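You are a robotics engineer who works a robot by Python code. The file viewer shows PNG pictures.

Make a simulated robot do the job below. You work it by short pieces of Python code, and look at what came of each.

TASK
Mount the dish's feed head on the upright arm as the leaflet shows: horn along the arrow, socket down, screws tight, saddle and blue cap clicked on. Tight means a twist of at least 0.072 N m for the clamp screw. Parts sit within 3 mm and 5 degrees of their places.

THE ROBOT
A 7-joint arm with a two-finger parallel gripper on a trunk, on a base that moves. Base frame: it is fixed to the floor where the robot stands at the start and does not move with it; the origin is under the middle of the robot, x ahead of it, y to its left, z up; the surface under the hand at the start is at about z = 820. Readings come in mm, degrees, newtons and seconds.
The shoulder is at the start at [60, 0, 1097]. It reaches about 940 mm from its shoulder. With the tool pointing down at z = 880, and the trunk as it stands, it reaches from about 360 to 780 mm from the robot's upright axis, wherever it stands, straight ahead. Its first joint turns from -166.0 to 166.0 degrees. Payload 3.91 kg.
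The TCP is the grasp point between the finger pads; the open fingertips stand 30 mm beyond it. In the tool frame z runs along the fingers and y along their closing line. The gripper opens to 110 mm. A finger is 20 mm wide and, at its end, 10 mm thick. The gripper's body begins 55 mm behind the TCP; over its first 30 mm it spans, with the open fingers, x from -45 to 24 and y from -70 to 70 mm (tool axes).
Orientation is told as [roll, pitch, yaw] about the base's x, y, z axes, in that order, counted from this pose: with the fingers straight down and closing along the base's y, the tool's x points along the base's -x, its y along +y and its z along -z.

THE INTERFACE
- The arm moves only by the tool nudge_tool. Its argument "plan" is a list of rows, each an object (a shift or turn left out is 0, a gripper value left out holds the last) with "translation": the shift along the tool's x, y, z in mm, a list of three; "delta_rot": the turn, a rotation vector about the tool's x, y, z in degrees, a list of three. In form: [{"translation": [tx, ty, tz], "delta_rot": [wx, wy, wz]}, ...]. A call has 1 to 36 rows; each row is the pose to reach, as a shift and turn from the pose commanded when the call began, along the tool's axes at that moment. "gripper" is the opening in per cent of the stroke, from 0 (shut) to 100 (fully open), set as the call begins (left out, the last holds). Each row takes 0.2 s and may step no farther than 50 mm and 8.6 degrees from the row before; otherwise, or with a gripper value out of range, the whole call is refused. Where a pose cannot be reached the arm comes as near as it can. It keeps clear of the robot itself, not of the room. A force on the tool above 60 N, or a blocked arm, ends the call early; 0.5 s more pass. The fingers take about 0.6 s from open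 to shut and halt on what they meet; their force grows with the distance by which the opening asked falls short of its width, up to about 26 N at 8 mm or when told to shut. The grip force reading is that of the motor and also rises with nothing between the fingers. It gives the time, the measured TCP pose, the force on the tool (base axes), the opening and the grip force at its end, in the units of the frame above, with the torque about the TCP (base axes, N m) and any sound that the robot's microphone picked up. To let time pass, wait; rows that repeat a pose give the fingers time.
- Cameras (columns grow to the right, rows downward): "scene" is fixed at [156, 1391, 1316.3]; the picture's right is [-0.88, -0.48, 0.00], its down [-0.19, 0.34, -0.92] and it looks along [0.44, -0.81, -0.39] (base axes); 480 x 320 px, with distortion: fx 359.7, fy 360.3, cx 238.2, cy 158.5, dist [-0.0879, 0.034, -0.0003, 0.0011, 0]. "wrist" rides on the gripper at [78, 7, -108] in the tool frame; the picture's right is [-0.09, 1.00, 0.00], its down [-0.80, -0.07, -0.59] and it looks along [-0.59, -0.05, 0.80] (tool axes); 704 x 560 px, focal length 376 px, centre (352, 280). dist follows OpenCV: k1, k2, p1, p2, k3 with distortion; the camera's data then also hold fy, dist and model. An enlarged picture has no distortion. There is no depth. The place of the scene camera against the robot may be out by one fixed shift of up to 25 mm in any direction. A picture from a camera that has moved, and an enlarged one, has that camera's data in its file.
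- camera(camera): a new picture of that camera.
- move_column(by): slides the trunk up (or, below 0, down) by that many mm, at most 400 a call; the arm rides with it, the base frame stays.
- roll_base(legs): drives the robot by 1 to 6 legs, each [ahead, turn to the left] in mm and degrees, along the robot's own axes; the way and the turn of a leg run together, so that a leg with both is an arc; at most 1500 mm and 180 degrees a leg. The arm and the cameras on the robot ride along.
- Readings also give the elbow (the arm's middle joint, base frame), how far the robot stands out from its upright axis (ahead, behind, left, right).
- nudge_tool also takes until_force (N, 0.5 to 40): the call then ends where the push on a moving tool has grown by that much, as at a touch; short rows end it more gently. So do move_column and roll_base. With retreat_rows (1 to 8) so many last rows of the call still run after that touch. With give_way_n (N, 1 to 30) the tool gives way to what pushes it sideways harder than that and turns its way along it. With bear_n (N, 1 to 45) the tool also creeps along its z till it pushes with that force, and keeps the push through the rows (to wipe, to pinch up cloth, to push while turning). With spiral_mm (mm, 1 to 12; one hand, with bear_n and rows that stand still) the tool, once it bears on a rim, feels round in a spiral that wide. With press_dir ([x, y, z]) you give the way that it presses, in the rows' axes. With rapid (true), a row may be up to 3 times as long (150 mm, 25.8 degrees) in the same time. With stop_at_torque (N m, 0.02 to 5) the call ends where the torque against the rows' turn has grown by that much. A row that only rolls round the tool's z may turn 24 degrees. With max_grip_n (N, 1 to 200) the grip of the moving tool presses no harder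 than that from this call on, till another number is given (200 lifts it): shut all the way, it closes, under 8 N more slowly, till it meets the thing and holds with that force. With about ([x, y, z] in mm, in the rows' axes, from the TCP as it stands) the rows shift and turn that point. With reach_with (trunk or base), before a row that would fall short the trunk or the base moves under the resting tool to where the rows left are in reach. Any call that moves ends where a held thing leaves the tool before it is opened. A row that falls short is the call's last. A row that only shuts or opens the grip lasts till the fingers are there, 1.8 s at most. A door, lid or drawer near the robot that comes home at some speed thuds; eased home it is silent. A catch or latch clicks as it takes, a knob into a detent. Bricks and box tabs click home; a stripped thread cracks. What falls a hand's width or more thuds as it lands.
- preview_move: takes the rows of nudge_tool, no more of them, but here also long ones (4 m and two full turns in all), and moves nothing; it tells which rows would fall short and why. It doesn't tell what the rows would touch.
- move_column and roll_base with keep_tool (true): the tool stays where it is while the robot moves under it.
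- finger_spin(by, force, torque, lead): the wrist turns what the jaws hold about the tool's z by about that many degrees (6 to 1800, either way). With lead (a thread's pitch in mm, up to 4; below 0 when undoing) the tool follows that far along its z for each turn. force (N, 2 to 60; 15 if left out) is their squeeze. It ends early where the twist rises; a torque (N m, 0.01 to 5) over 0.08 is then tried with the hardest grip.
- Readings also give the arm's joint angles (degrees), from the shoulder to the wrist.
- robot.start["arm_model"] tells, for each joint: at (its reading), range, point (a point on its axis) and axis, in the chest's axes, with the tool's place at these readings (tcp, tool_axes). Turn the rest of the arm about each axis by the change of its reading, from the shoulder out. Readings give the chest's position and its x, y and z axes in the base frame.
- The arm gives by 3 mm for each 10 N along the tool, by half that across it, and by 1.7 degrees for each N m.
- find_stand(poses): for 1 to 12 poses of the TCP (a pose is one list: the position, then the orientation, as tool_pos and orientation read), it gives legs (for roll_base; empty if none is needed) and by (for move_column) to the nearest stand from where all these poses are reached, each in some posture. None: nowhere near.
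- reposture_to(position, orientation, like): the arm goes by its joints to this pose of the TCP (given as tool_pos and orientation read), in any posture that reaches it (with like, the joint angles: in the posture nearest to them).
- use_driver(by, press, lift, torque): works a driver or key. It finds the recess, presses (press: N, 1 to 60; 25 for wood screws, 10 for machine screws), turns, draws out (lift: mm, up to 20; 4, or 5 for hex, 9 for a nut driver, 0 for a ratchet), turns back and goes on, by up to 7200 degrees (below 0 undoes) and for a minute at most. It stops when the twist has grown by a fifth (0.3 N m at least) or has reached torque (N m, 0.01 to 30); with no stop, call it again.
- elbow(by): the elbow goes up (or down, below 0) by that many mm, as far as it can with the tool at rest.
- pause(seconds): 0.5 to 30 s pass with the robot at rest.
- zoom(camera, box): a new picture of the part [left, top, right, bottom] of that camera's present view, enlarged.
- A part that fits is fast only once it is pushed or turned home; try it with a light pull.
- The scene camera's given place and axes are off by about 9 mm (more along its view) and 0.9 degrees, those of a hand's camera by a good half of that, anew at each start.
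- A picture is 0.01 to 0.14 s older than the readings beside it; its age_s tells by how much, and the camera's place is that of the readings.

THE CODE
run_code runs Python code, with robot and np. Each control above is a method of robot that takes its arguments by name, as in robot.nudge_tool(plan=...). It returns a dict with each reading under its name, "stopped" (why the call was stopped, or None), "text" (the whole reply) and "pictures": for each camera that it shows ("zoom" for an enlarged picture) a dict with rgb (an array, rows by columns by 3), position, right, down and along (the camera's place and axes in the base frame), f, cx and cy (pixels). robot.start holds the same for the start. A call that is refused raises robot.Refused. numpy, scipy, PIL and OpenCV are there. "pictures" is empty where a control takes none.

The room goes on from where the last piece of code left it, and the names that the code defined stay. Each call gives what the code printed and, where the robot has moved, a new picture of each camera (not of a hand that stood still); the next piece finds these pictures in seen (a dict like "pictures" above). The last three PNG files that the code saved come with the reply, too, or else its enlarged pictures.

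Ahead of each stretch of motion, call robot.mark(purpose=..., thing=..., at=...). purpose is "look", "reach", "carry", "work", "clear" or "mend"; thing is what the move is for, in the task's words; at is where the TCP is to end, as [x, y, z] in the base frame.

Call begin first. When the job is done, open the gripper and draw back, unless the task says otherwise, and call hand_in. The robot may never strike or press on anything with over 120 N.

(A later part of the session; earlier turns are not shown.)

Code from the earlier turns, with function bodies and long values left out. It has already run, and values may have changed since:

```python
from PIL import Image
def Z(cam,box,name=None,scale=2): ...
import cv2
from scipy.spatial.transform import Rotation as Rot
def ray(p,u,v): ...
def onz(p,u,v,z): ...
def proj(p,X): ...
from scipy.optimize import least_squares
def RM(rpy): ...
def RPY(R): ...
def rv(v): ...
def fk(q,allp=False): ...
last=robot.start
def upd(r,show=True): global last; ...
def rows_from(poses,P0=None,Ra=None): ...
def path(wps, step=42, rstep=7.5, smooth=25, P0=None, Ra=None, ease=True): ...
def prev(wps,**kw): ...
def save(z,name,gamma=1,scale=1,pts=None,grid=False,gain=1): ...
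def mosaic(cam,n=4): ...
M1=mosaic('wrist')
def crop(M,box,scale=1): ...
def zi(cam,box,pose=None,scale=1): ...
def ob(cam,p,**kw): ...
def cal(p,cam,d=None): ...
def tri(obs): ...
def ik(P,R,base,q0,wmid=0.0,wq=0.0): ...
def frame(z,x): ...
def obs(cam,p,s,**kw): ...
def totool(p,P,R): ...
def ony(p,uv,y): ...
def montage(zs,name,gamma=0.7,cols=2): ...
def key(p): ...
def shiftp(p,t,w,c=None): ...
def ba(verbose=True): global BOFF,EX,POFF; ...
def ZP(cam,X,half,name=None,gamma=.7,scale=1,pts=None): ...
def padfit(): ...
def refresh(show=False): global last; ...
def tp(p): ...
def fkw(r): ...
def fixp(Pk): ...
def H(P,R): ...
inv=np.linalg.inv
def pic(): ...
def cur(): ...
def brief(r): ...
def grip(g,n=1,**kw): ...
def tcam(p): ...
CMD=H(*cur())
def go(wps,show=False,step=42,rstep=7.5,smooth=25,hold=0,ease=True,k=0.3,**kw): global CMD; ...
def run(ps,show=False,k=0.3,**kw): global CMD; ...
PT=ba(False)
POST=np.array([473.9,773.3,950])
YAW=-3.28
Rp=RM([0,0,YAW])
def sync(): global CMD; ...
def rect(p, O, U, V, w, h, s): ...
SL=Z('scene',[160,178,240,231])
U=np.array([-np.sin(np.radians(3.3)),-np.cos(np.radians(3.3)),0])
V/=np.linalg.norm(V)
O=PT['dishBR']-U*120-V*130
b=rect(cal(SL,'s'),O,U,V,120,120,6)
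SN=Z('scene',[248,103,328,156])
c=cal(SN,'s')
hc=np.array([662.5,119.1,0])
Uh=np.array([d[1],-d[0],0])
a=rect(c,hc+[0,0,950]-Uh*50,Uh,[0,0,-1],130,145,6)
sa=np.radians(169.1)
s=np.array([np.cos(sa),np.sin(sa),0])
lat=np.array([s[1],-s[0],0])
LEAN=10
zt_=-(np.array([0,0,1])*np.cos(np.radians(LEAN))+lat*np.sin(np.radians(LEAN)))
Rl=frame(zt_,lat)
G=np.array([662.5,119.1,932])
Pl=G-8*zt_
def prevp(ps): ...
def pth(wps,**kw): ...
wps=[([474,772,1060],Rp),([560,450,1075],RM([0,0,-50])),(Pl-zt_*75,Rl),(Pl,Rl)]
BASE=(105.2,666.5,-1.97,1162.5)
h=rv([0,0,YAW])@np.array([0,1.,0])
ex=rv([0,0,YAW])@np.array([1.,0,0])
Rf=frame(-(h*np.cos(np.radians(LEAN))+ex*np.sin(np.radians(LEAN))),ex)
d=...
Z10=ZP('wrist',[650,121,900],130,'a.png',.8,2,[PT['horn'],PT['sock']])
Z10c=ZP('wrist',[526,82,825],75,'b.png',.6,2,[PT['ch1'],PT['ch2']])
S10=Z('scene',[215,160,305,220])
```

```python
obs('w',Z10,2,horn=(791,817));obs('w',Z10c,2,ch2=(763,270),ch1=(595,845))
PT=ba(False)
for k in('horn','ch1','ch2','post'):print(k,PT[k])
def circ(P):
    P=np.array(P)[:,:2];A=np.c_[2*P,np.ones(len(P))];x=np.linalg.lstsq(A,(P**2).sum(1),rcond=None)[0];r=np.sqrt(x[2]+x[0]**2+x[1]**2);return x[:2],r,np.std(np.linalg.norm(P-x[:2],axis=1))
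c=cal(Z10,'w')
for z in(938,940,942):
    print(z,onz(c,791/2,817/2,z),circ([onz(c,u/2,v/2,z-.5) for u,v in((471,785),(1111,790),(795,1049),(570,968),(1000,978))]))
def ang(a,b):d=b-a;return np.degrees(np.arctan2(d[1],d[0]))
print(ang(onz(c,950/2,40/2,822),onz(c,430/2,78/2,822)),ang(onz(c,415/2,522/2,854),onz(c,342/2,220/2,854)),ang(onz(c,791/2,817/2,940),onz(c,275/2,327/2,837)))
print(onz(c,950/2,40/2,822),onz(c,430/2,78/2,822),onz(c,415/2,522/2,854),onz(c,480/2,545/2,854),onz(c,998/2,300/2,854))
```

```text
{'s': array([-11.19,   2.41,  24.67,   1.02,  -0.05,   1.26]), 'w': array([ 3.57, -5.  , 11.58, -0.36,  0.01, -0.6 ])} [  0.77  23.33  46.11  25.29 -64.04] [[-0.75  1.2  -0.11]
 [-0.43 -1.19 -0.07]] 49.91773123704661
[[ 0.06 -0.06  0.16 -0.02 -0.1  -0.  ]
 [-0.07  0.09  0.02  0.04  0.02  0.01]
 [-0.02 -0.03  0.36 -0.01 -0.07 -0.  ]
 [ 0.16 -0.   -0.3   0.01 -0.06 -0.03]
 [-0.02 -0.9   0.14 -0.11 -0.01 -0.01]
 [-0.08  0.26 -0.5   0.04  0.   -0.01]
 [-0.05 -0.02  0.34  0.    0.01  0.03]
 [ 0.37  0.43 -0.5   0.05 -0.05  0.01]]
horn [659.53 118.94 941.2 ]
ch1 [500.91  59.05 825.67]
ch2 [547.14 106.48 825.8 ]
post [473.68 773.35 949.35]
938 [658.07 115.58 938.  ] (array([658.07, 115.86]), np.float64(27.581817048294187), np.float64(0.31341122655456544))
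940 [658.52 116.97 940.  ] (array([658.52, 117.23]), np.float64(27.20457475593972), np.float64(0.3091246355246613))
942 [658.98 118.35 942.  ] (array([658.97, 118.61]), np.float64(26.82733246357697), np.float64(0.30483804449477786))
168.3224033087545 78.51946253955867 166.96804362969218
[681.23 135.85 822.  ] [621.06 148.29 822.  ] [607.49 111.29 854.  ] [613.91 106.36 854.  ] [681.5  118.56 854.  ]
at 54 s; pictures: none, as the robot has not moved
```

```python
sa=np.radians(168.4);s=np.array([np.cos(sa),np.sin(sa),0]);lat=np.array([s[1],-s[0],0])
zt_=-(np.array([0,0,1])*np.cos(np.radians(LEAN))+lat*np.sin(np.radians(LEAN)))
Rl=frame(zt_,lat);HORN=np.array([658.9,118.2,941.2]);Pl=HORN-[0,0,8]-10*zt_
r=go([(Pl,Rl)],step=18,hold=1)
Z11=Z('wrist',[190,120,510,375]);save(cal(Z11,'w'),'a.png',.8,2,[HORN]);print(Pl)
```

```text
t 55.2 pos [658.08 117.75 943.65] ori [  -0.25  -10.08 -101.45] F [-0.3, 0.6, -0.7] T [0.0, 0.02, 0.04] w 82.4 g 0.1 stop None {}
  q [38.7, 73.6, -15.5, 38.1, 7.0, 63.7, 54.1] elbow [443.5, 413.6, 1233.9] chest z 1162.0
[659.25 119.9  943.05]
at 55 s; pictures: scene, wrist, a.png
```

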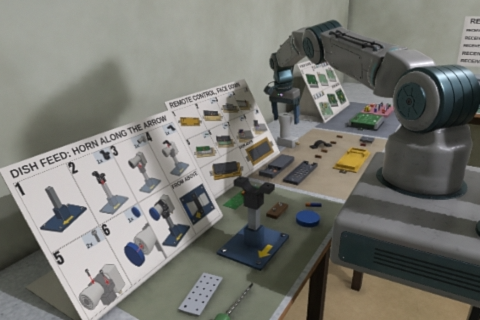

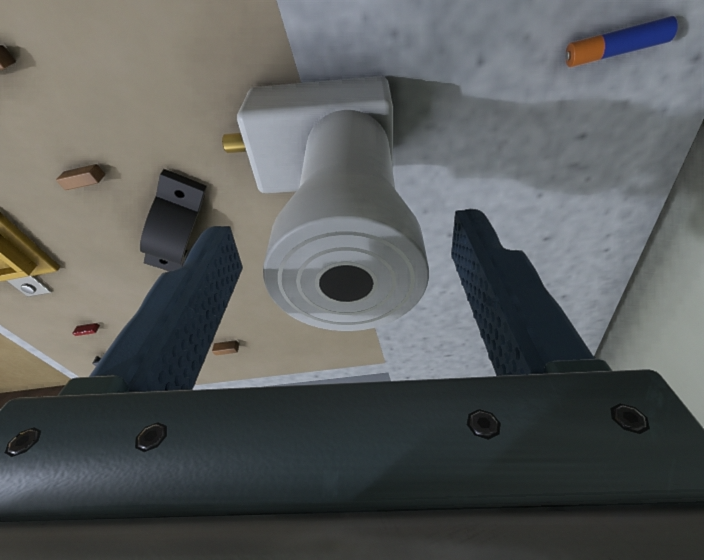

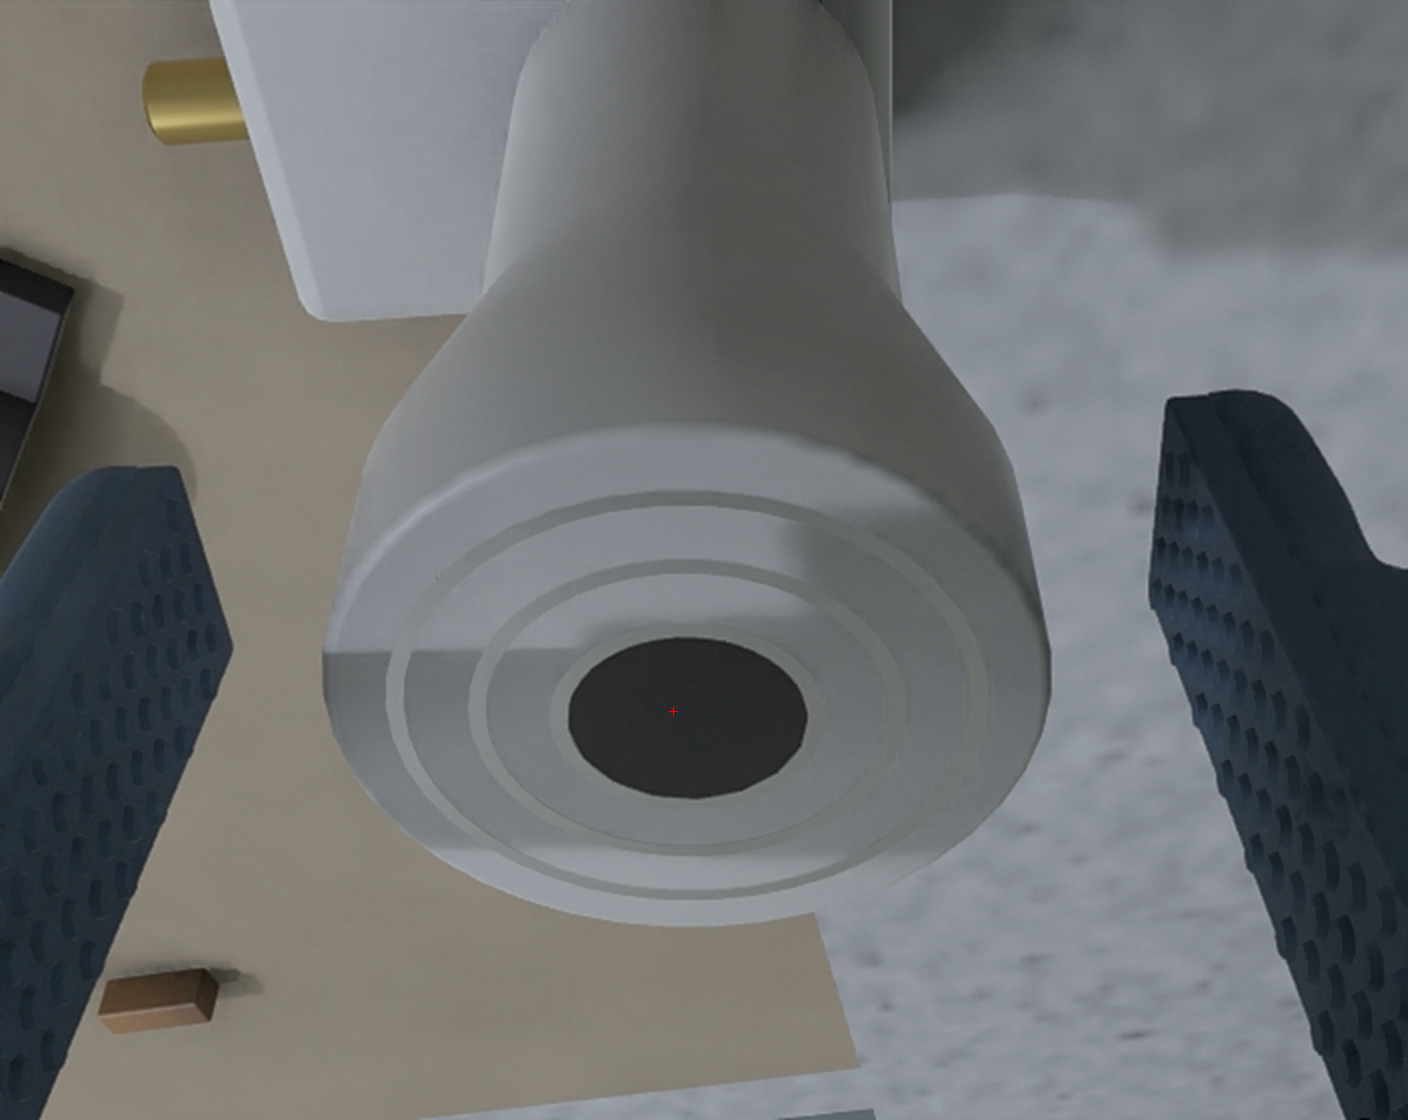

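```python
r=run([(CMD[:3,3]+[1.2,0.8,0],CMD[:3,:3].copy())]*5,gripper=0)
Z12=Z('wrist',[160,60,520,346]);save(Z12,'a.png',.8,2)
TG=H(*cur())
# frame of the feed head: origin horn face, x=lat, y=horn, z=-socket
TL=H(HORN,np.array([lat,[0,0,1],-s]).T);print(np.linalg.det(TL[:3,:3]));print(inv(TG)@TL)
```

```text
t 56.3 pos [659.53 120.36 944.87] ori [  -0.15  -10.1  -101.4 ] F [-0.2, 0.3, 0.2] T [-0.02, 0.05, 0.03] w 53.1 g 26.0 stop None {'mean force': [-0.05, 0.21, 0.6]}
  q [38.6, 73.6, -15.5, 38.0, 7.1, 63.6, 54.2] elbow [445.2, 413.4, 1237.6] chest z 1162.0
0.9999999999999999
[[ 0.98 -0.18 -0.   -1.57]
 [ 0.   -0.    1.   -0.18]
 [-0.18 -0.98 -0.    4.01]
 [ 0.    0.    0.    1.  ]]
at 56 s; pictures: scene, wrist, a.png
```

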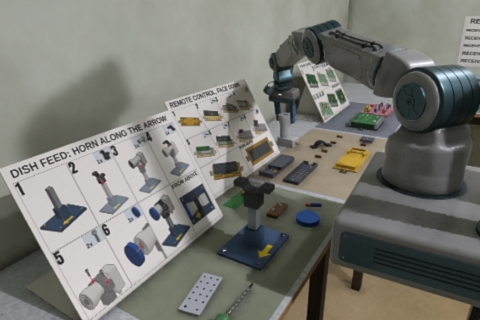

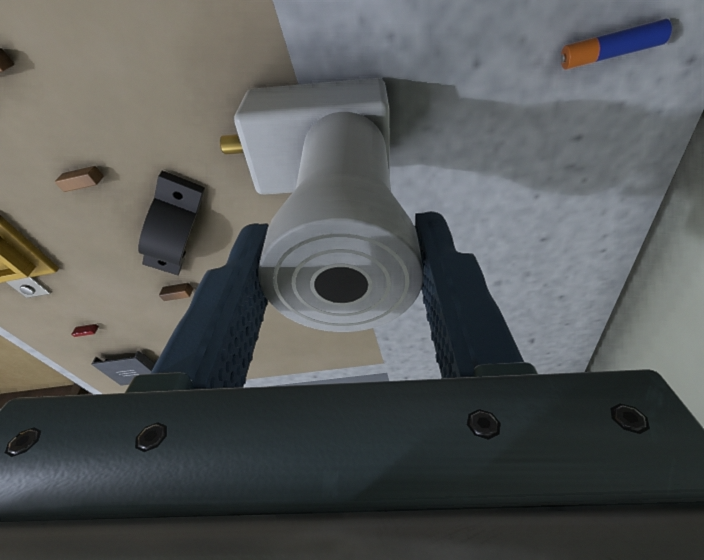

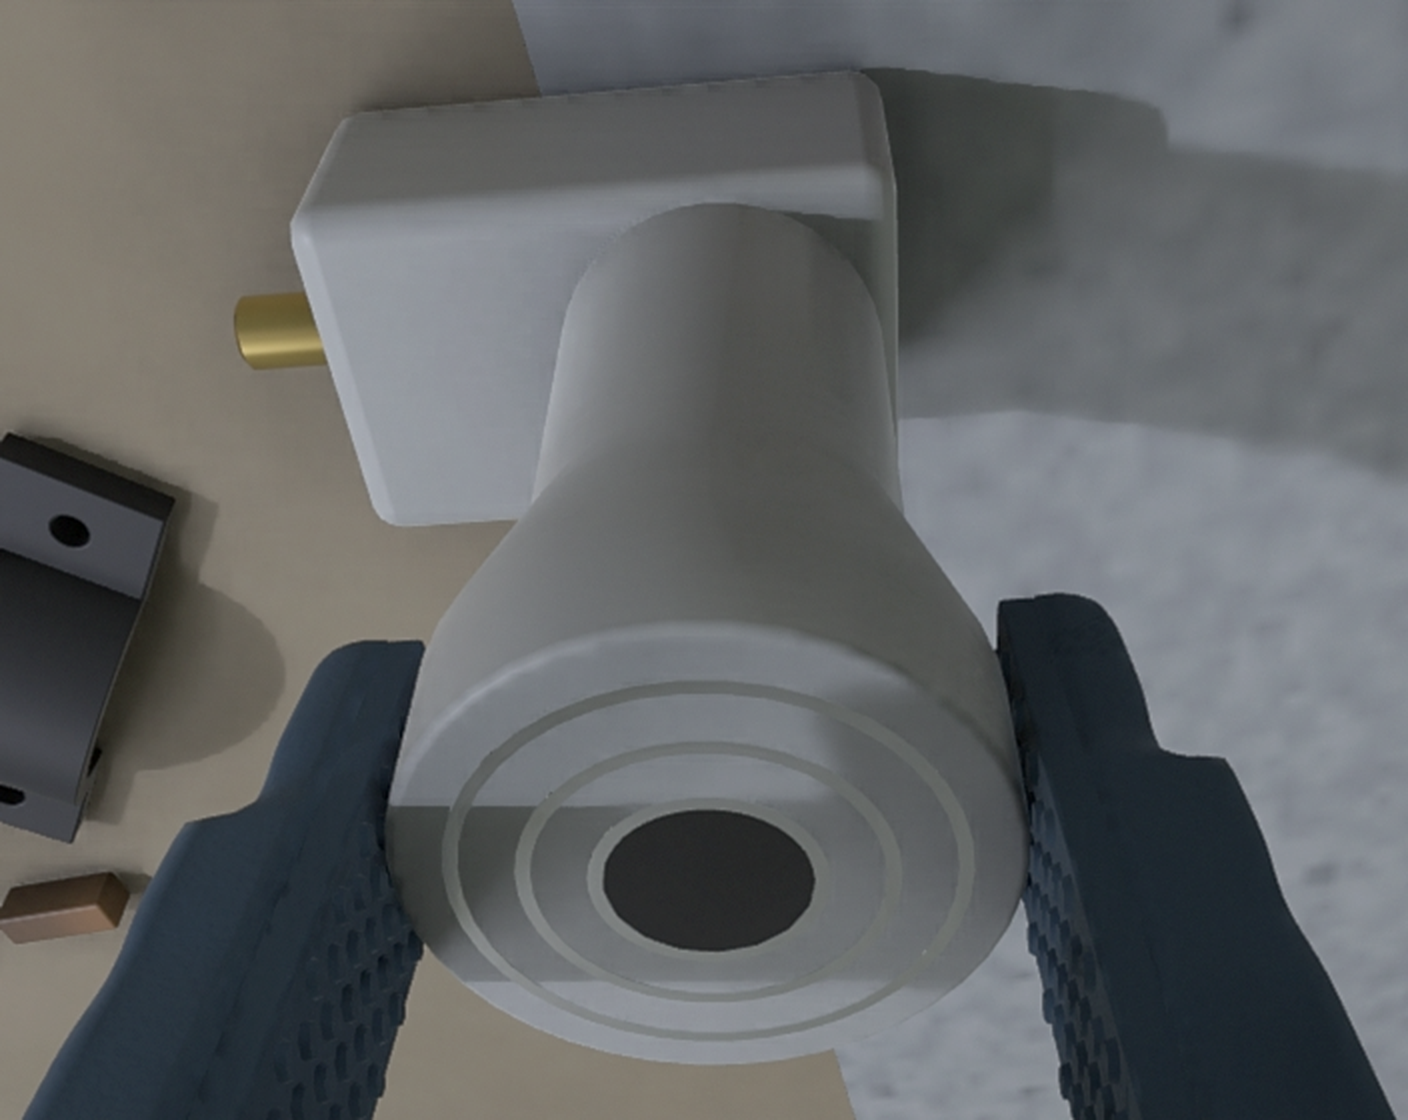

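```python
c=tcam(Z12);TLt=inv(TG)@TL
def inframe(p,T): return totool(p,T[:3,3],T[:3,:3])
def onax(p,uv,ax,val):
    o,d=ray(p,*uv);return o+d*(val-o[ax])/d[ax]
cl=inframe(c,TLt);print(onax(cl,(709/2,883/2),1,0),circ([onax(cl,(u/2,v/2),1,-.5)[[0,2]] for u,v in((385,850),(1029,850),(710,1064),(480,990),(950,982))]))
def Lp(P,psi,th):
    T=H(P,rv([0,0,psi])@rv([th,0,0]))@inv(TLt);return T[:3,3],T[:3,:3]
AX=np.array([POST[0],POST[1],979.5]);HF=AX+h*63
wps=[Lp([650,135,1030],76,90),Lp([590,350,1120],50,80),Lp([550,600,1140],22,55),Lp([510,790,1120],3,20),Lp(HF+[4,2,95],YAW,0),Lp(HF+[0,0,38],YAW,0)]
ps=pth(wps,step=38,rstep=6.5,smooth=40);r=prevp(ps+[Lp(HF,YAW,0),Lp(HF+h*45,YAW,0)])
q=last['joint angles']
for p,R in ps[::2]:
    q,e,pts=ik(p,R,BASE,q,2.0,0.02);print(p.round(0),q.round(0),round(e,1),pts[3].round(0))
```

```text
[-0.21  0.    0.  ] (array([ 0.07, -0.07]), np.float64(27.115963770612726), np.float64(0.3903875441325643))
30 would fall short: row 28, 29, 30 (row 28: the arm would meet the robot's body; short by 10.0 mm and 0.0 degrees; another posture of the arm reaches the last pose; with reach_with the robot looks for a place from which the rows are in reach)
[658. 124. 962.] [ 38.  71. -15.  40.   6.  64.  55.] 0.0 [ 442.  416. 1250.]
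[ 649.  145. 1027.] [ 36.  61. -16.  50.   6.  64.  57.] 0.0 [ 435.  440. 1314.]
[ 632.  204. 1062.] [ 29.  49. -19.  70.   6.  56.  66.] 0.0 [ 423.  493. 1386.]
[ 614.  270. 1089.] [ 20.  38. -24.  86.   6.  50.  76.] 0.0 [ 402.  550. 1440.]
[ 596.  336. 1116.] [  9.  29. -30.  99.   5.  46.  89.] 0.0 [ 372.  606. 1478.]
[ 582.  407. 1128.] [-12.  23. -43. 111.   1.  40. 108.] 0.0 [ 342.  668. 1501.]
[ 571.  480. 1134.] [-44.  26. -68. 119.   4.  37. 122.] 0.0 [ 324.  760. 1496.]
[ 559.  553. 1139.] [-67.  41. -87. 124.  18.  41. 126.] 0.0 [ 305.  877. 1447.]
[ 547.  621. 1140.] [-79.  61. -96. 125.  30.  51. 132.] 0.0 [ 274.  977. 1352.]
[ 535.  683. 1134.] [-86.  79. -99. 122.  32.  63. 141.] 0.0 [ 239. 1030. 1243.]
[ 522.  744. 1127.] [ -91.   90. -100.  115.   29.   75.  154.] 0.0 [ 210. 1044. 1167.]
[ 509.  796. 1115.] [-93.  98. -98. 107.  23.  87. 165.] 0.0 [ 193. 1043. 1118.]
[ 492.  828. 1088.] [-95. 104. -94. 102.  18.  95. 172.] 0.0 [ 183. 1035. 1074.]
[ 481.  840. 1036.] [-96. 115. -95.  98.  23. 102. 172.] 0.0 [ 179. 1012. 1005.]
at 56 s; pictures: scene, wrist
```

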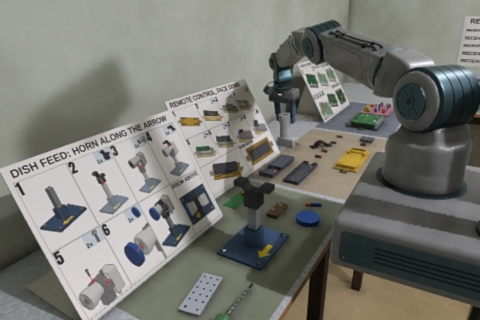

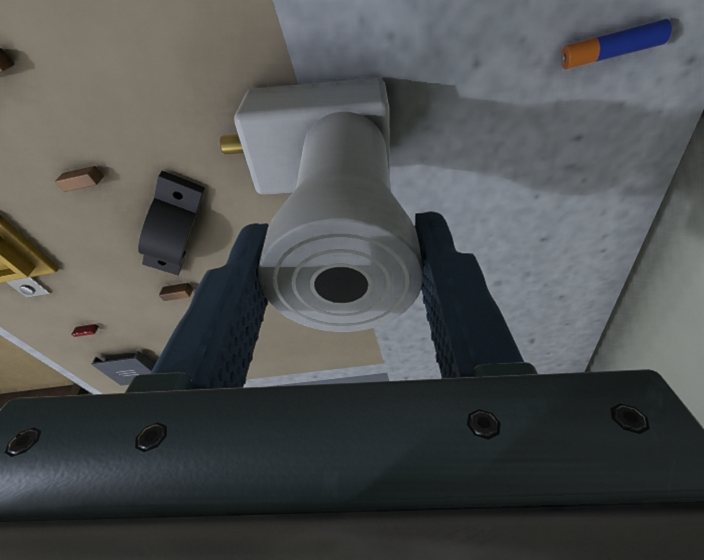

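```python
Pa,Ra_=Lp([625,175,1085],90,90);qa,e,_=ik(Pa,Ra_,BASE,last['joint angles'],0.5,0.02);print(qa,e)
Pb,Rb_=Lp(HF+[0,0,115],YAW,0);qb,e,pts=ik(Pb,Rb_,BASE,[-72,60,-36,95,-15,98,-125],0.5,0.02);print(qb,e,pts[3])
for t in np.linspace(0,1,13):
    p,R=fk(qa+(qb-qa)*t);A=rv([0,0,BASE[2]]);p=A@p+[BASE[0],BASE[1],BASE[3]];R=A@R;T=H(p,R)@TLt
    print(round(t,2),p.round(0),'box',(T@[0,-105,-15,1])[:3].round(0),'sock',(T@[0,-105,-66,1])[:3].round(0),'cam',(p+R@[90,7,-125]).round(0),'g',(-T[2,:3]).round(2))
```

```text
[ 35.33  48.44 -13.64  64.74   3.51  60.44  42.46] 0.008539523262811557
[ -74.99   57.2   -37.55  100.46  -22.88  103.31 -129.39] 0.0016685540490718575 [ 285.2   978.59 1343.28]
0.0 [ 625.  177. 1089.] box [610. 175. 980.] sock [559. 175. 980.] cam [ 632.  288. 1196.] g [-0. -1.  0.]
0.08 [ 656.  254. 1066.] box [624. 248. 961.] sock [578. 229. 969.] cam [ 641.  357. 1180.] g [-0.08 -0.98  0.16]
0.17 [ 675.  329. 1048.] box [629. 315. 950.] sock [594. 280. 963.] cam [ 644.  416. 1172.] g [-0.22 -0.94  0.26]
0.25 [ 682.  402. 1035.] box [626. 375. 945.] sock [609. 330. 960.] cam [ 647.  468. 1170.] g [-0.39 -0.87  0.3 ]
0.33 [ 679.  470. 1027.] box [619. 430. 945.] sock [621. 381. 958.] cam [ 651.  515. 1172.] g [-0.57 -0.78  0.26]
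0.42 [ 669.  534. 1023.] box [608. 479. 950.] sock [629. 433. 957.] cam [ 660.  561. 1175.] g [-0.72 -0.68  0.14]
0.5 [ 652.  592. 1024.] box [595. 524. 959.] sock [630. 486. 957.] cam [ 670.  609. 1176.] g [-0.82 -0.57 -0.04]
0.58 [ 631.  644. 1029.] box [580. 565. 972.] sock [622. 538. 959.] cam [ 679.  661. 1174.] g [-0.85 -0.47 -0.26]
0.67 [ 606.  692. 1037.] box [563. 603. 988.] sock [605. 588. 963.] cam [ 684.  718. 1167.] g [-0.8  -0.36 -0.48]
0.75 [ 578.  734. 1048.] box [ 544.  638. 1007.] sock [581. 632. 972.] cam [ 679.  778. 1155.] g [-0.67 -0.26 -0.69]
0.83 [ 547.  773. 1062.] box [ 523.  671. 1029.] sock [549. 672. 985.] cam [ 664.  838. 1139.] g [-0.48 -0.17 -0.86]
0.92 [ 515.  808. 1077.] box [ 499.  702. 1053.] sock [ 512.  704. 1004.] cam [ 636.  893. 1121.] g [-0.25 -0.08 -0.96]
1.0 [ 480.  840. 1095.] box [ 471.  731. 1079.] sock [ 471.  731. 1028.] cam [ 596.  940. 1102.] g [-0. -0. -1.]
at 56 s; pictures: none, as the robot has not moved
```

```python
from scipy.interpolate import PchipInterpolator as PC
tk=[0,5,12,22,30,38,43,46]
XK=np.array([[*HORN,78.4,90],[650,135,1030,92,90],[612,290,1115,148,90],[560,520,1140,231,90],[525,680,1145,290,68],[490,805,1120,337,22],[*(HF+[1,-1,72]),356,1],[*(HF+[0,0,40]),360+YAW,0]])
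f_=PC(tk,XK);ps=[Lp(x[:3],x[3],x[4]) for x in f_(np.arange(1,47))]
def steps(ps):
    a=[(CMD[:3,3],CMD[:3,:3])]+ps;return max(np.linalg.norm(a[i+1][0]-a[i][0]) for i in range(len(ps))),max(np.degrees(Rot.from_matrix(a[i][1].T@a[i+1][1]).magnitude()) for i in range(len(ps)))
print(steps(ps))
r=prevp(ps[1::2]+[Lp(HF,YAW,0),Lp(HF+h*45,YAW,0)])
q=last['joint angles']
for p,R in ps[1::4]:
    q,e,pts=ik(p,R,BASE,q,1.0,0.05);print(p.round(0),q.round(0),round(e,1),pts[3].round(0))
```

```text
(np.float64(30.46395757989587), np.float64(9.316284936266616))
25 would fall short: row 13, 14, 15, 16, 17, 23, 24, 25 (row 13: joint 6, 7 at its end (1 is at the shoulder); short by 4.0 mm and 27.0 degrees; another posture of the arm reaches the last pose; with reach_with the robot looks for a place from which the rows are in reach)
[657. 124. 984.] [ 38.  69. -15.  41.   6.  64.  51.] 0.0 [ 439.  419. 1265.]
[ 647.  147. 1049.] [ 38.  57. -11.  55.   4.  61.  35.] 0.0 [ 419.  440. 1339.]
[ 623.  240. 1103.] [40. 38. -1. 81. -1. 51.  8.] 0.1 [ 361.  489. 1440.]
[ 599.  337. 1126.] [ 44.  26.  10.  98.  -1.  47. -22.] 0.0 [ 307.  526. 1489.]
[ 578.  429. 1138.] [ 48.  18.  21. 109.   2.  47. -51.] 0.0 [ 271.  558. 1514.]
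[ 558.  518. 1144.] [ 49.  12.  29. 117.   5.  50. -77.] 0.0 [ 250.  589. 1527.]
[ 542.  602. 1147.] [ 45.  13.  37. 116.   2.  61. -93.] 0.0 [ 260.  596. 1526.]
[ 527.  678. 1148.] [ 32.  21.  42. 111.  -8.  77. -96.] 0.0 [ 312.  596. 1508.]
[ 509.  752. 1141.] [ 11.  33.  42. 104. -20.  98. -92.] 0.0 [ 395.  639. 1466.]
[ 493.  807. 1122.] [-12.  44.  35. 100. -29. 115. -91.] 0.0 [ 444.  735. 1414.]
[ 482.  836. 1066.] [ -40.   53.    9.   99.  -35.  115. -100.] 0.1 [ 418.  869. 1363.]
[ 480.  840. 1020.] [-43.  59.   7.  97. -35. 113. -99.] 0.0 [ 424.  894. 1324.]
at 56 s; pictures: scene, wrist
```

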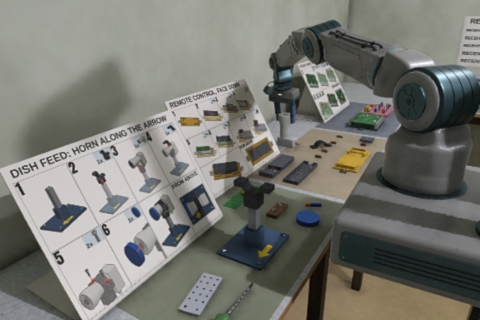

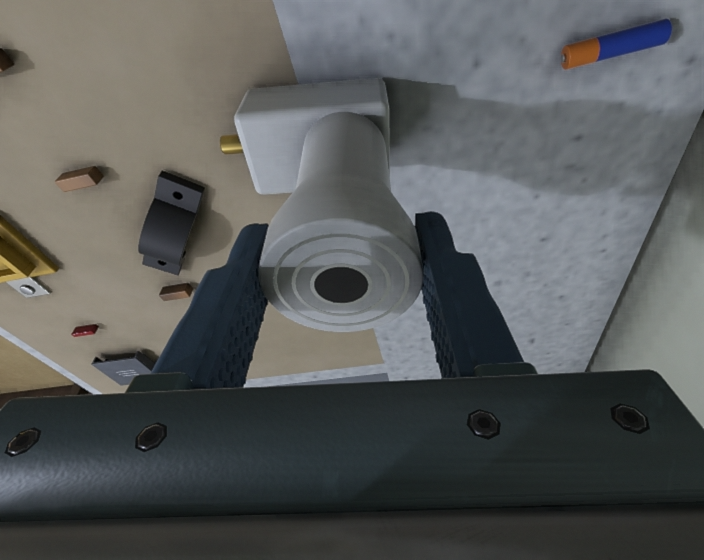

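```python
def rows_from(poses,P0,Ra):
    out=[];pv=np.zeros(3)
    for p,R in poses:
        w=np.degrees(Rot.from_matrix(Ra.T@R).as_rotvec());n=np.linalg.norm(w)
        if n>90:
            w2=w*(1-360/n)
            if np.linalg.norm(w2-pv)<np.linalg.norm(w-pv):w=w2
        pv=w;out.append(dict(translation=[float(x) for x in Ra.T@(p-P0)],delta_rot=[float(x) for x in w]))
    return out
ps=[Lp(x[:3],x[3],x[4]) for x in f_(np.linspace(0,46,52)[1:])];print(steps(ps))
r=prevp(ps[::2]+[Lp(HF,YAW,0),Lp(HF+h*45,YAW,0)])
```

```text
(np.float64(27.503582678913798), np.float64(8.402925955660805))
28 every row is in reach
at 56 s; pictures: scene, wrist
```

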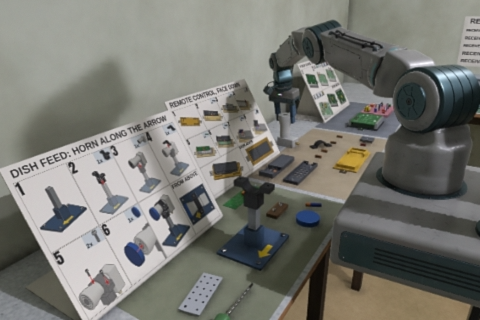

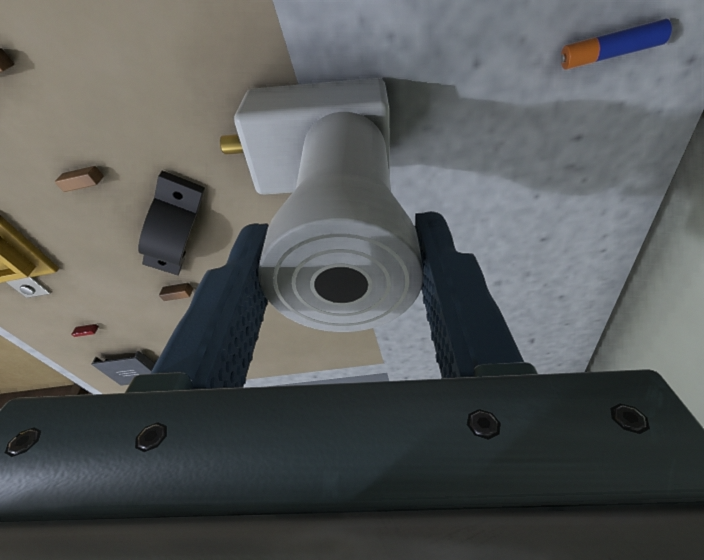

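```python
robot.mark(purpose='carry',thing='feed head',at=[float(x) for x in Lp(HF,YAW,0)[0].round()])
r=run(ps[:27],k=0.1)
ok=r['stopped'] is None and r['width']>50 and 'every row' in prevp(ps[27:]+[Lp(HF,YAW,0),Lp(HF+h*45,YAW,0)])['text']
if ok:
    r=run(ps[27:]+[ps[-1]],k=0.3)
Z13=Z('wrist',[160,60,520,346]);save(Z13,'a.png',.8,2)
S13=Z('scene',[195,130,315,210]);save(S13,'b.png',.6,2)
```

```text
t 62.2 pos [ 549.76  568.76 1146.42] ori [  2.58 -10.13  68.99] F [0.1, 0.1, -0.8] T [0.01, 0.01, 0.04] w 53.1 g 25.8 stop None {}
  q [47.6, 11.3, 33.9, 117.7, 5.0, 54.8, -88.3] elbow [251.1, 597.0, 1526.0] chest z 1162.4
26 every row is in reach
t 67.3 pos [ 479.94  839.56 1019.13] ori [ 90.22  -0.24 166.85] F [-0.4, 0.3, -1.3] T [0.09, 0.03, -0.02] w 53.1 g 25.8 stop None {}
  q [-48.0, 59.1, -0.1, 97.0, -33.1, 110.5, -103.1] elbow [406.5, 912.8, 1326.4] chest z 1161.1
at 67 s; pictures: scene, wrist, a.png, b.png
```

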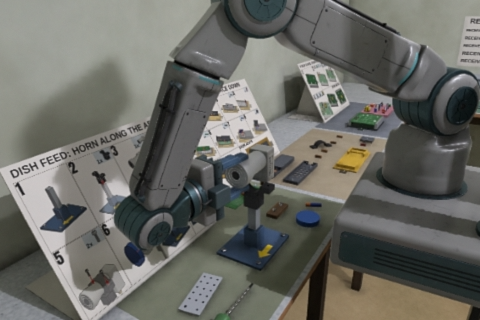

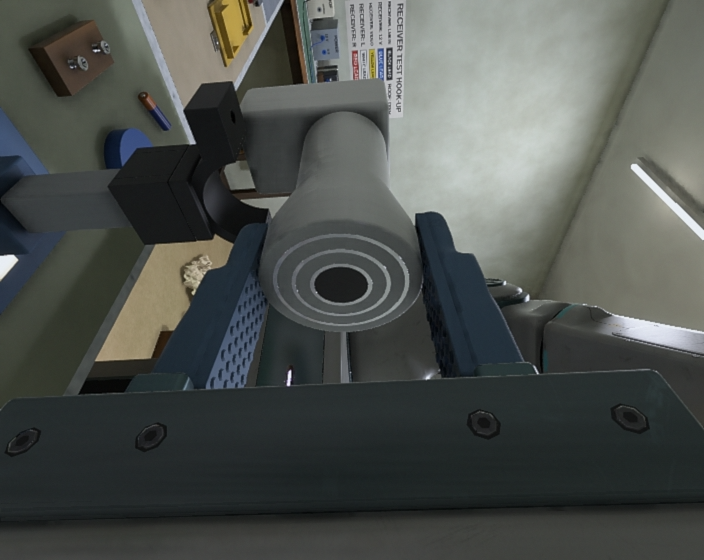

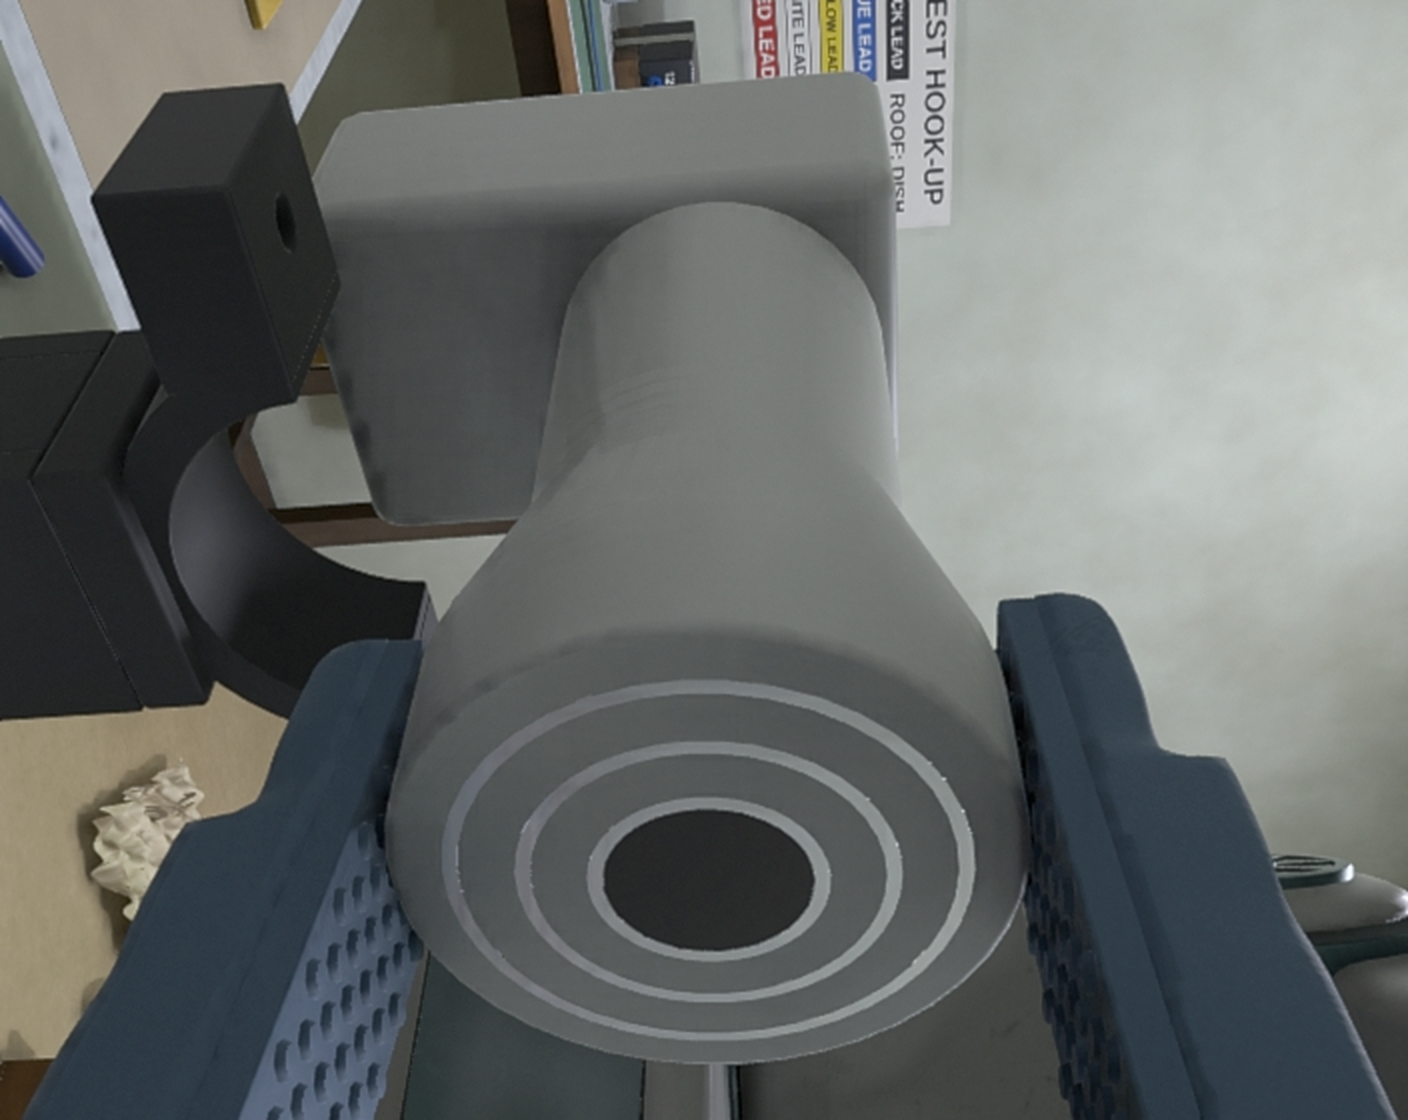

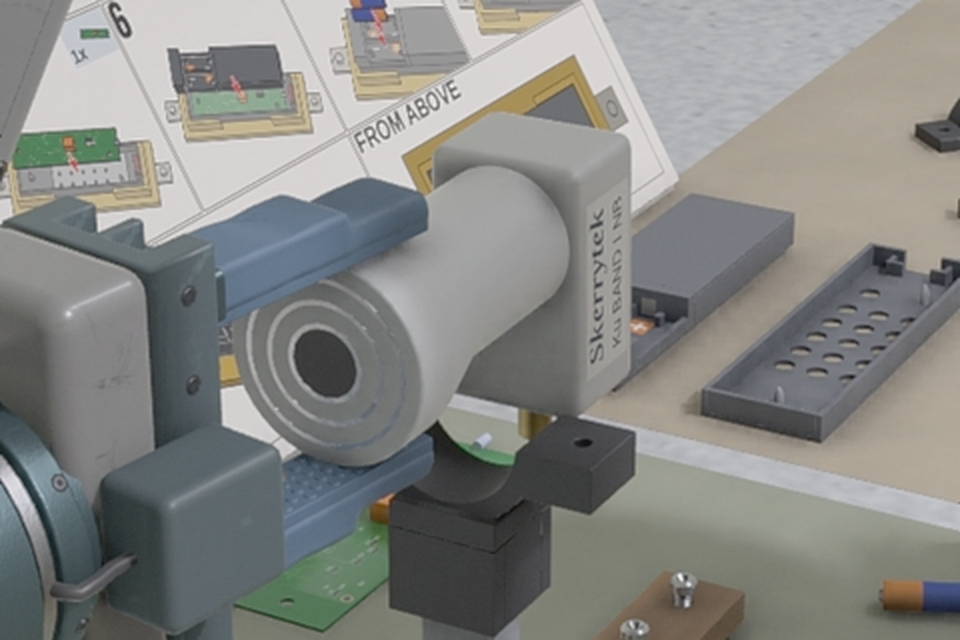

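```python
TS=H(AX,rv([0,0,YAW]));TT=H(*tp(Z13));TLw=TT@TLt;print((inv(TS)@TLw))
cw=inframe(cal(Z13,'w'),TS);cs=inframe(cal(S13,'s'),TS);cs10=inframe(cal(S10,'s'),TS)
SW=[((42,13,0),(230,188)),((42,-13,0),(283,84)),((33,0,0),(286,223)),((-20.3,-13,0),(426,583)),((20.3,13,0),(296,402)),((20.3,-13,0),(340,283))]
for X,uv in SW: print(X,proj(cw,X)*2,uv)
def raydist(p,uv,X):
    o,d=ray(p,*uv);return np.cross(d,np.array(X)-o)
so=least_squares(lambda t:np.concatenate([raydist(cw,np.array(uv)/2,np.array(X)+t) for X,uv in SW]+[t*0.1]),np.zeros(3));print('saddle offset, wrist',so.x,so.cost)
print('scene',[proj(cs10,X)*2 for X in((33,0,0),(-33,0,0))],(268,199),(564,270))
lw=inframe(cal(Z13,'w'),TLw);ls=inframe(cal(S13,'s'),TLw)
for L in(84,86,88):
    print(L,circ([onax(lw,(u/2,v/2),1,-L)[[0,2]] for u,v in((718,202),(620,237),(830,238),(572,305),(873,298))]),[np.linalg.norm(onax(lw,(u/2,v/2),1,-L)[[0,2]]).round(2) for u,v in((718,202),(572,305),(873,298))],[np.linalg.norm(onax(ls,(u/2,v/2),1,-L)[[0,2]]).round(2) for u,v in((568,250),(505,168),(550,195))])
print('horn centre in scene',proj(ls,[0,0,0])*2,(324,364))
print('box back edge',onax(lw,(600/2,94/2),0,21.5))
```

```text
[[ 1.   -0.    0.    0.01]
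 [ 0.    1.    0.01 62.82]
 [-0.   -0.01  1.   39.47]
 [ 0.    0.    0.    1.  ]]
(42, 13, 0) [229.32 179.57] (230, 188)
(42, -13, 0) [288.92  74.56] (283, 84)
(33, 0, 0) [289.49 218.13] (286, 223)
(-20.3, -13, 0) [431.29 579.47] (426, 583)
(20.3, 13, 0) [301.22 400.71] (296, 402)
(20.3, -13, 0) [347.37 281.84] (340, 283)
saddle offset, wrist [-1.01 -1.22 -1.05] 0.32802349387863555
scene [array([268.65, 195.65]), array([563.69, 267.61])] (268, 199) (564, 270)
84 (array([2.63, 1.05]), np.float64(19.607397000613023), np.float64(0.06760904635301383)) [np.float64(22.24), np.float64(20.06), np.float64(21.55)] [np.float64(17.8), np.float64(21.06), np.float64(20.26)]
86 (array([1.57, 0.94]), np.float64(19.839770112842952), np.float64(0.06841030133425592)) [np.float64(21.4), np.float64(19.8), np.float64(21.23)] [np.float64(16.71), np.float64(20.24), np.float64(18.92)]
88 (array([0.5 , 0.83]), np.float64(20.07214322507291), np.float64(0.06921155631550135)) [np.float64(20.56), np.float64(19.59), np.float64(20.96)] [np.float64(15.66), np.float64(19.49), np.float64(17.57)]
horn centre in scene [338.88 363.49] (324, 364)
box back edge [  21.5  -122.11  -14.11]
at 67 s; pictures: none, as the robot has not moved
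```

```python
Z13b=Z('wrist',[10,5,280,220]);save(cal(Z13b,'w'),'a.png',.5,2,[PT['sc1'],PT['sc2']])
S13b=Z('scene',[210,138,300,198]);save(S13b,'b.png',.8,3)
```

```text
at 67 s; pictures: a.png, b.png
```

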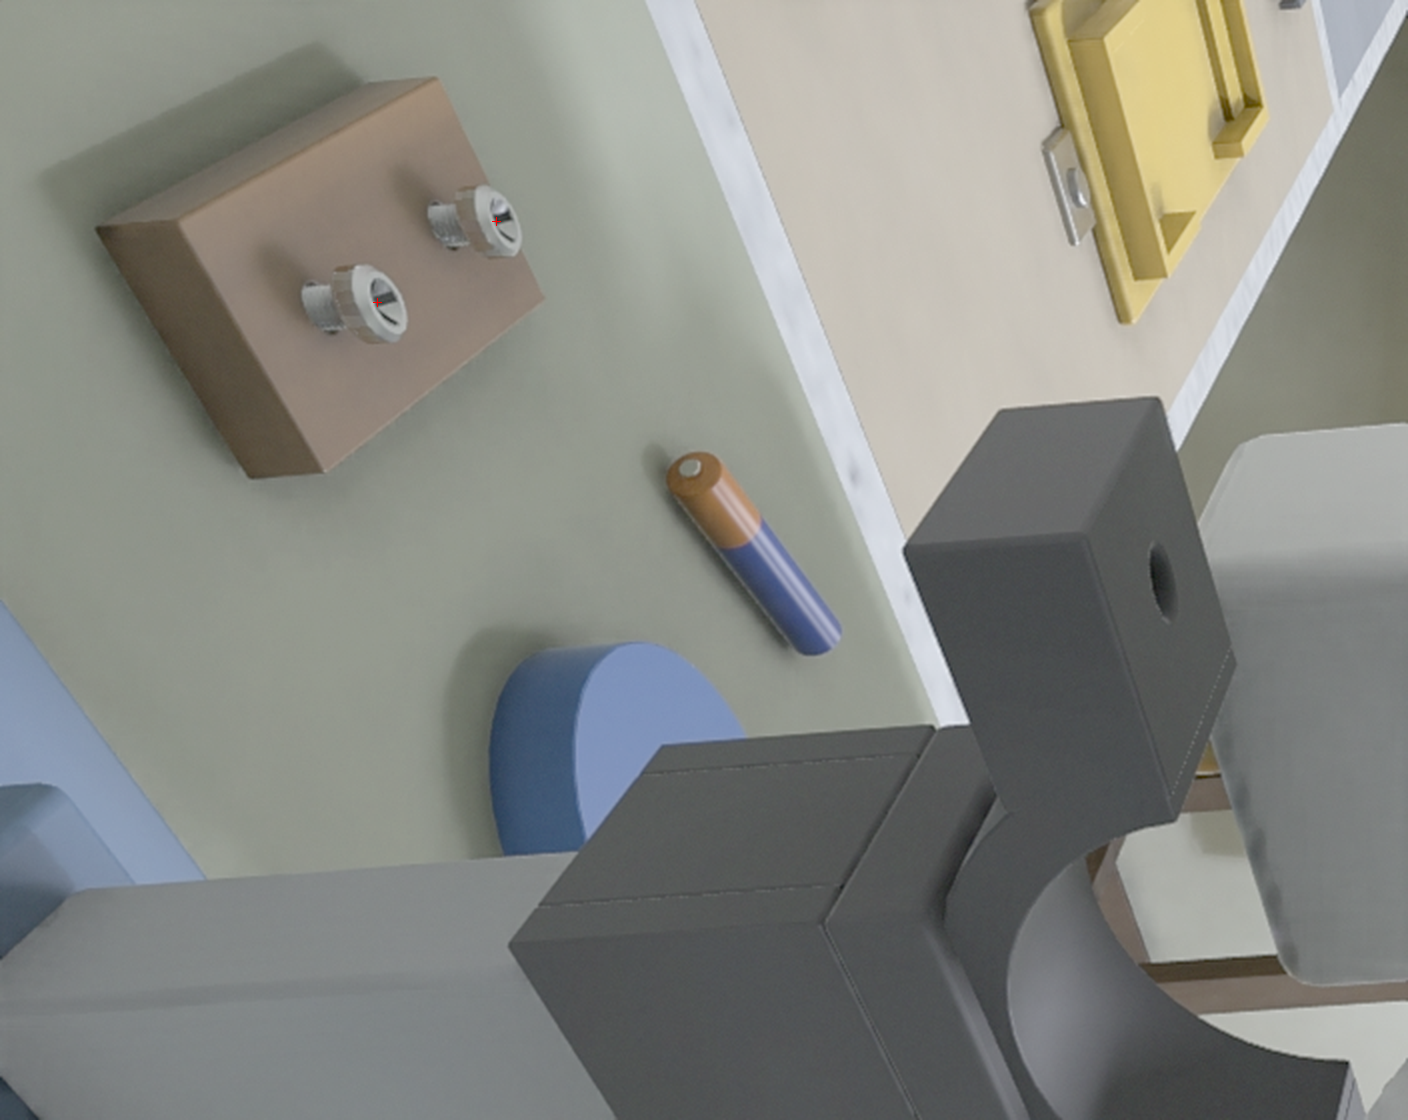

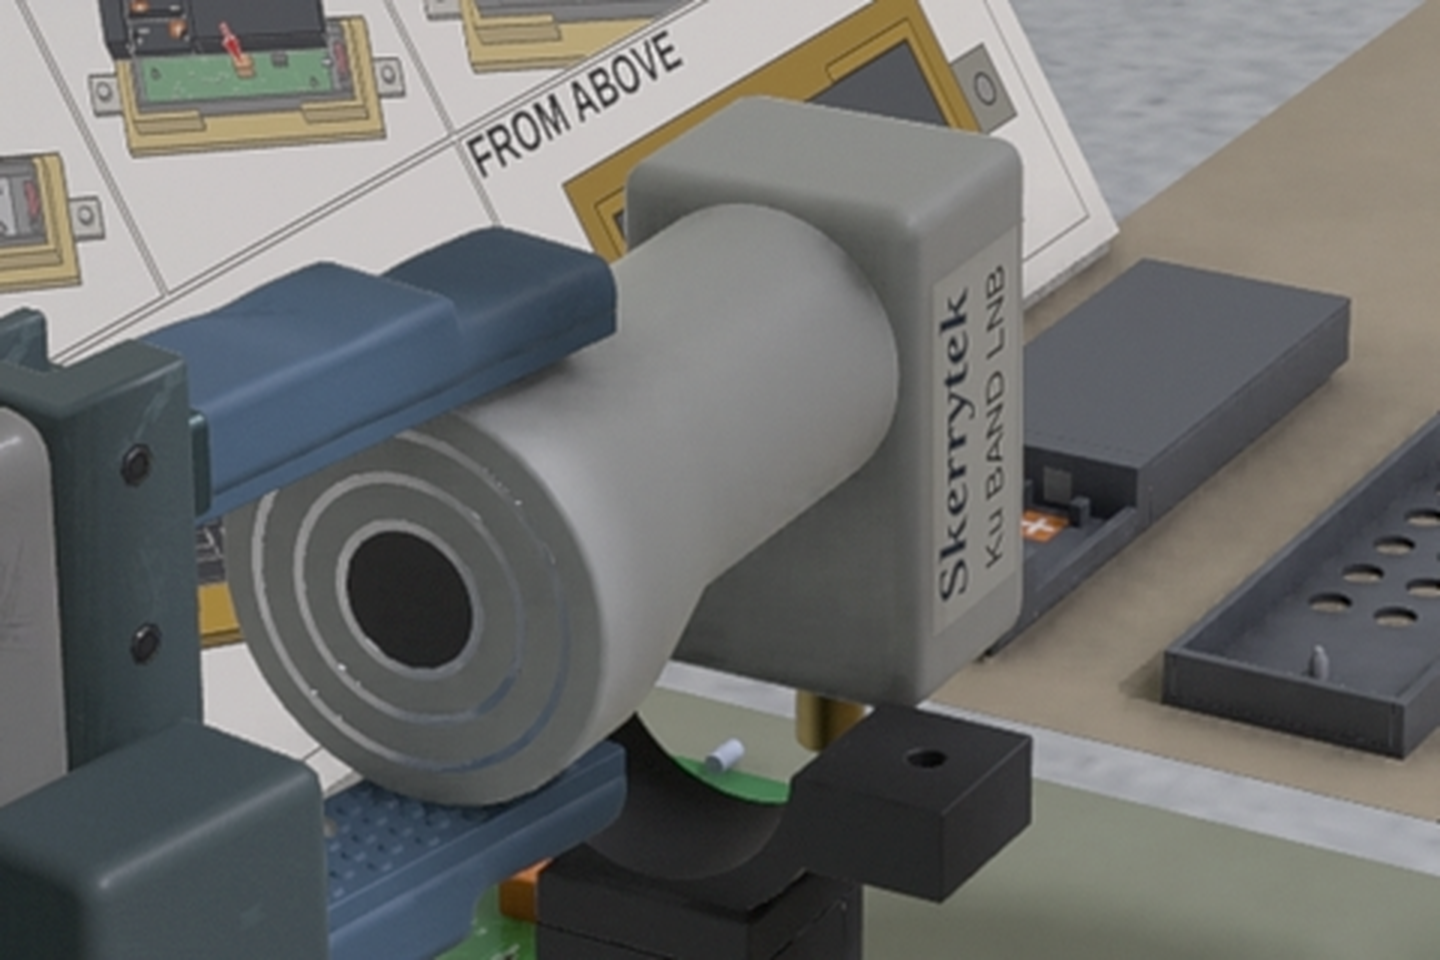

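```python
def dH(x): return H(x[:3],rv(x[3:6]))
def ap(T,X): return T[:3,:3]@np.array(X,float)+T[:3,3]
t13=tcam(Z13);t13b=tcam(Z13b);s13=cal(S13b,'s')
def res(x):
    T=TT@dH(x[:6]);TLx=TLt@dH(x[6:12]);L=x[12];sc=shiftp(s13,x[13:16],[0,0,0]);TSx=TS@dH([0,0,x[16],0,0,0]);r=[]
    for X,uv in SW: r+=list(raydist(t13,np.array(uv)/2,ap(inv(T)@TSx,X))/.35)
    r+=list(raydist(t13b,(254,472.5),ap(inv(T)@TSx,(16,16,-53)))/.6)
    for k,uv in(('sc1',(385,307)),('sc2',(505,222))): r+=list(raydist(t13b,np.array(uv)/2,ap(inv(T),PT[k]))/.6)
    for X,uv in(((-33,0,0),(926,758)),((-42,13,0),(942,812)),((-42,-13,0),(1032,738))): r+=list(raydist(sc,np.array(uv)/3,ap(TSx,X))/.25)
    for X,uv in(((-10,27.3,30),(617,337)),((-10,-27.3,30),(625,748))): r+=list(raydist(sc,np.array(uv)/3,ap(T,X))/.5)
    ls=inframe(sc,T@TLx);lw=inframe(t13,TLx)
    r+=list(raydist(ls,(409/3,599/3),[0,0,0])/.25)+list(raydist(lw,(709/2,883/2),[0,0,0])/.2)
    r+=[(np.linalg.norm(onax(ls,(u/3,v/3),1,-L)[[0,2]])-20)/.4 for u,v in((898,380),(745,203),(850,262))]
    r+=[(np.linalg.norm(onax(lw,(u/2,v/2),1,-L)[[0,2]])-20)/.4 for u,v in((718,202),(620,237),(830,238),(572,305),(873,298))]
    r+=list(x[:6]/np.array([1.2,1.2,1.2,.3,.3,.3]))+list(x[6:12]/np.array([1,1,1,.4,.4,.4]))+list(x[13:16]/1)+[x[16]/1]
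    return np.array(r)
so=least_squares(res,np.r_[np.zeros(12),87,np.zeros(4)]);print(so.x,so.cost);print(so.fun.round(1))
Trel=inv(TS@dH([0,0,so.x[16],0,0,0]))@TT@dH(so.x[:6])@TLt@dH(so.x[6:12]);L=so.x[12]
print('face',Trel[:3,3],'neck mid',ap(Trel,[0,-(L-23),0]),'rot',Rot.from_matrix(Trel[:3,:3]).as_rotvec(degrees=True))
```

```text
[ 0.79  0.18 -1.09  0.03 -0.03 -0.08  1.35  1.39  0.23 -0.37 -0.    0.12 86.84 -0.22  0.19 -0.08 -0.83] 11.489979402565853
[ 1.   0.5  0.4 -0.7  0.7  0.1  0.2 -0.1  0.  -0.4  0.7  0.   0.  -0.7 -0.2 -0.7 -0.9 -0.5 -0.8  0.1 -0.2 -0.1  0.3  0.2  0.7 -0.4 -0.2  0.6 -0.1
  0.6  1.6  0.4  0.5 -1.6 -0.2 -0.8 -0.3 -0.1 -0.1  0.  -0.1  0.1 -0.   0.1 -0.3 -0.2  0.2  0.2  0.6  0.  -0.8  0.2 -0.2  0.7 -0.6  0.   0.7  0.1
 -0.9  0.1 -0.1 -0.3  1.3  1.4  0.2 -0.9 -0.   0.3 -0.2  0.2 -0.1 -0.8]
face [ 2.32 65.15 40.69] neck mid [ 2.69  1.31 41.41] rot [-0.64  0.17  0.32]
at 67 s; pictures: none, as the robot has not moved
```

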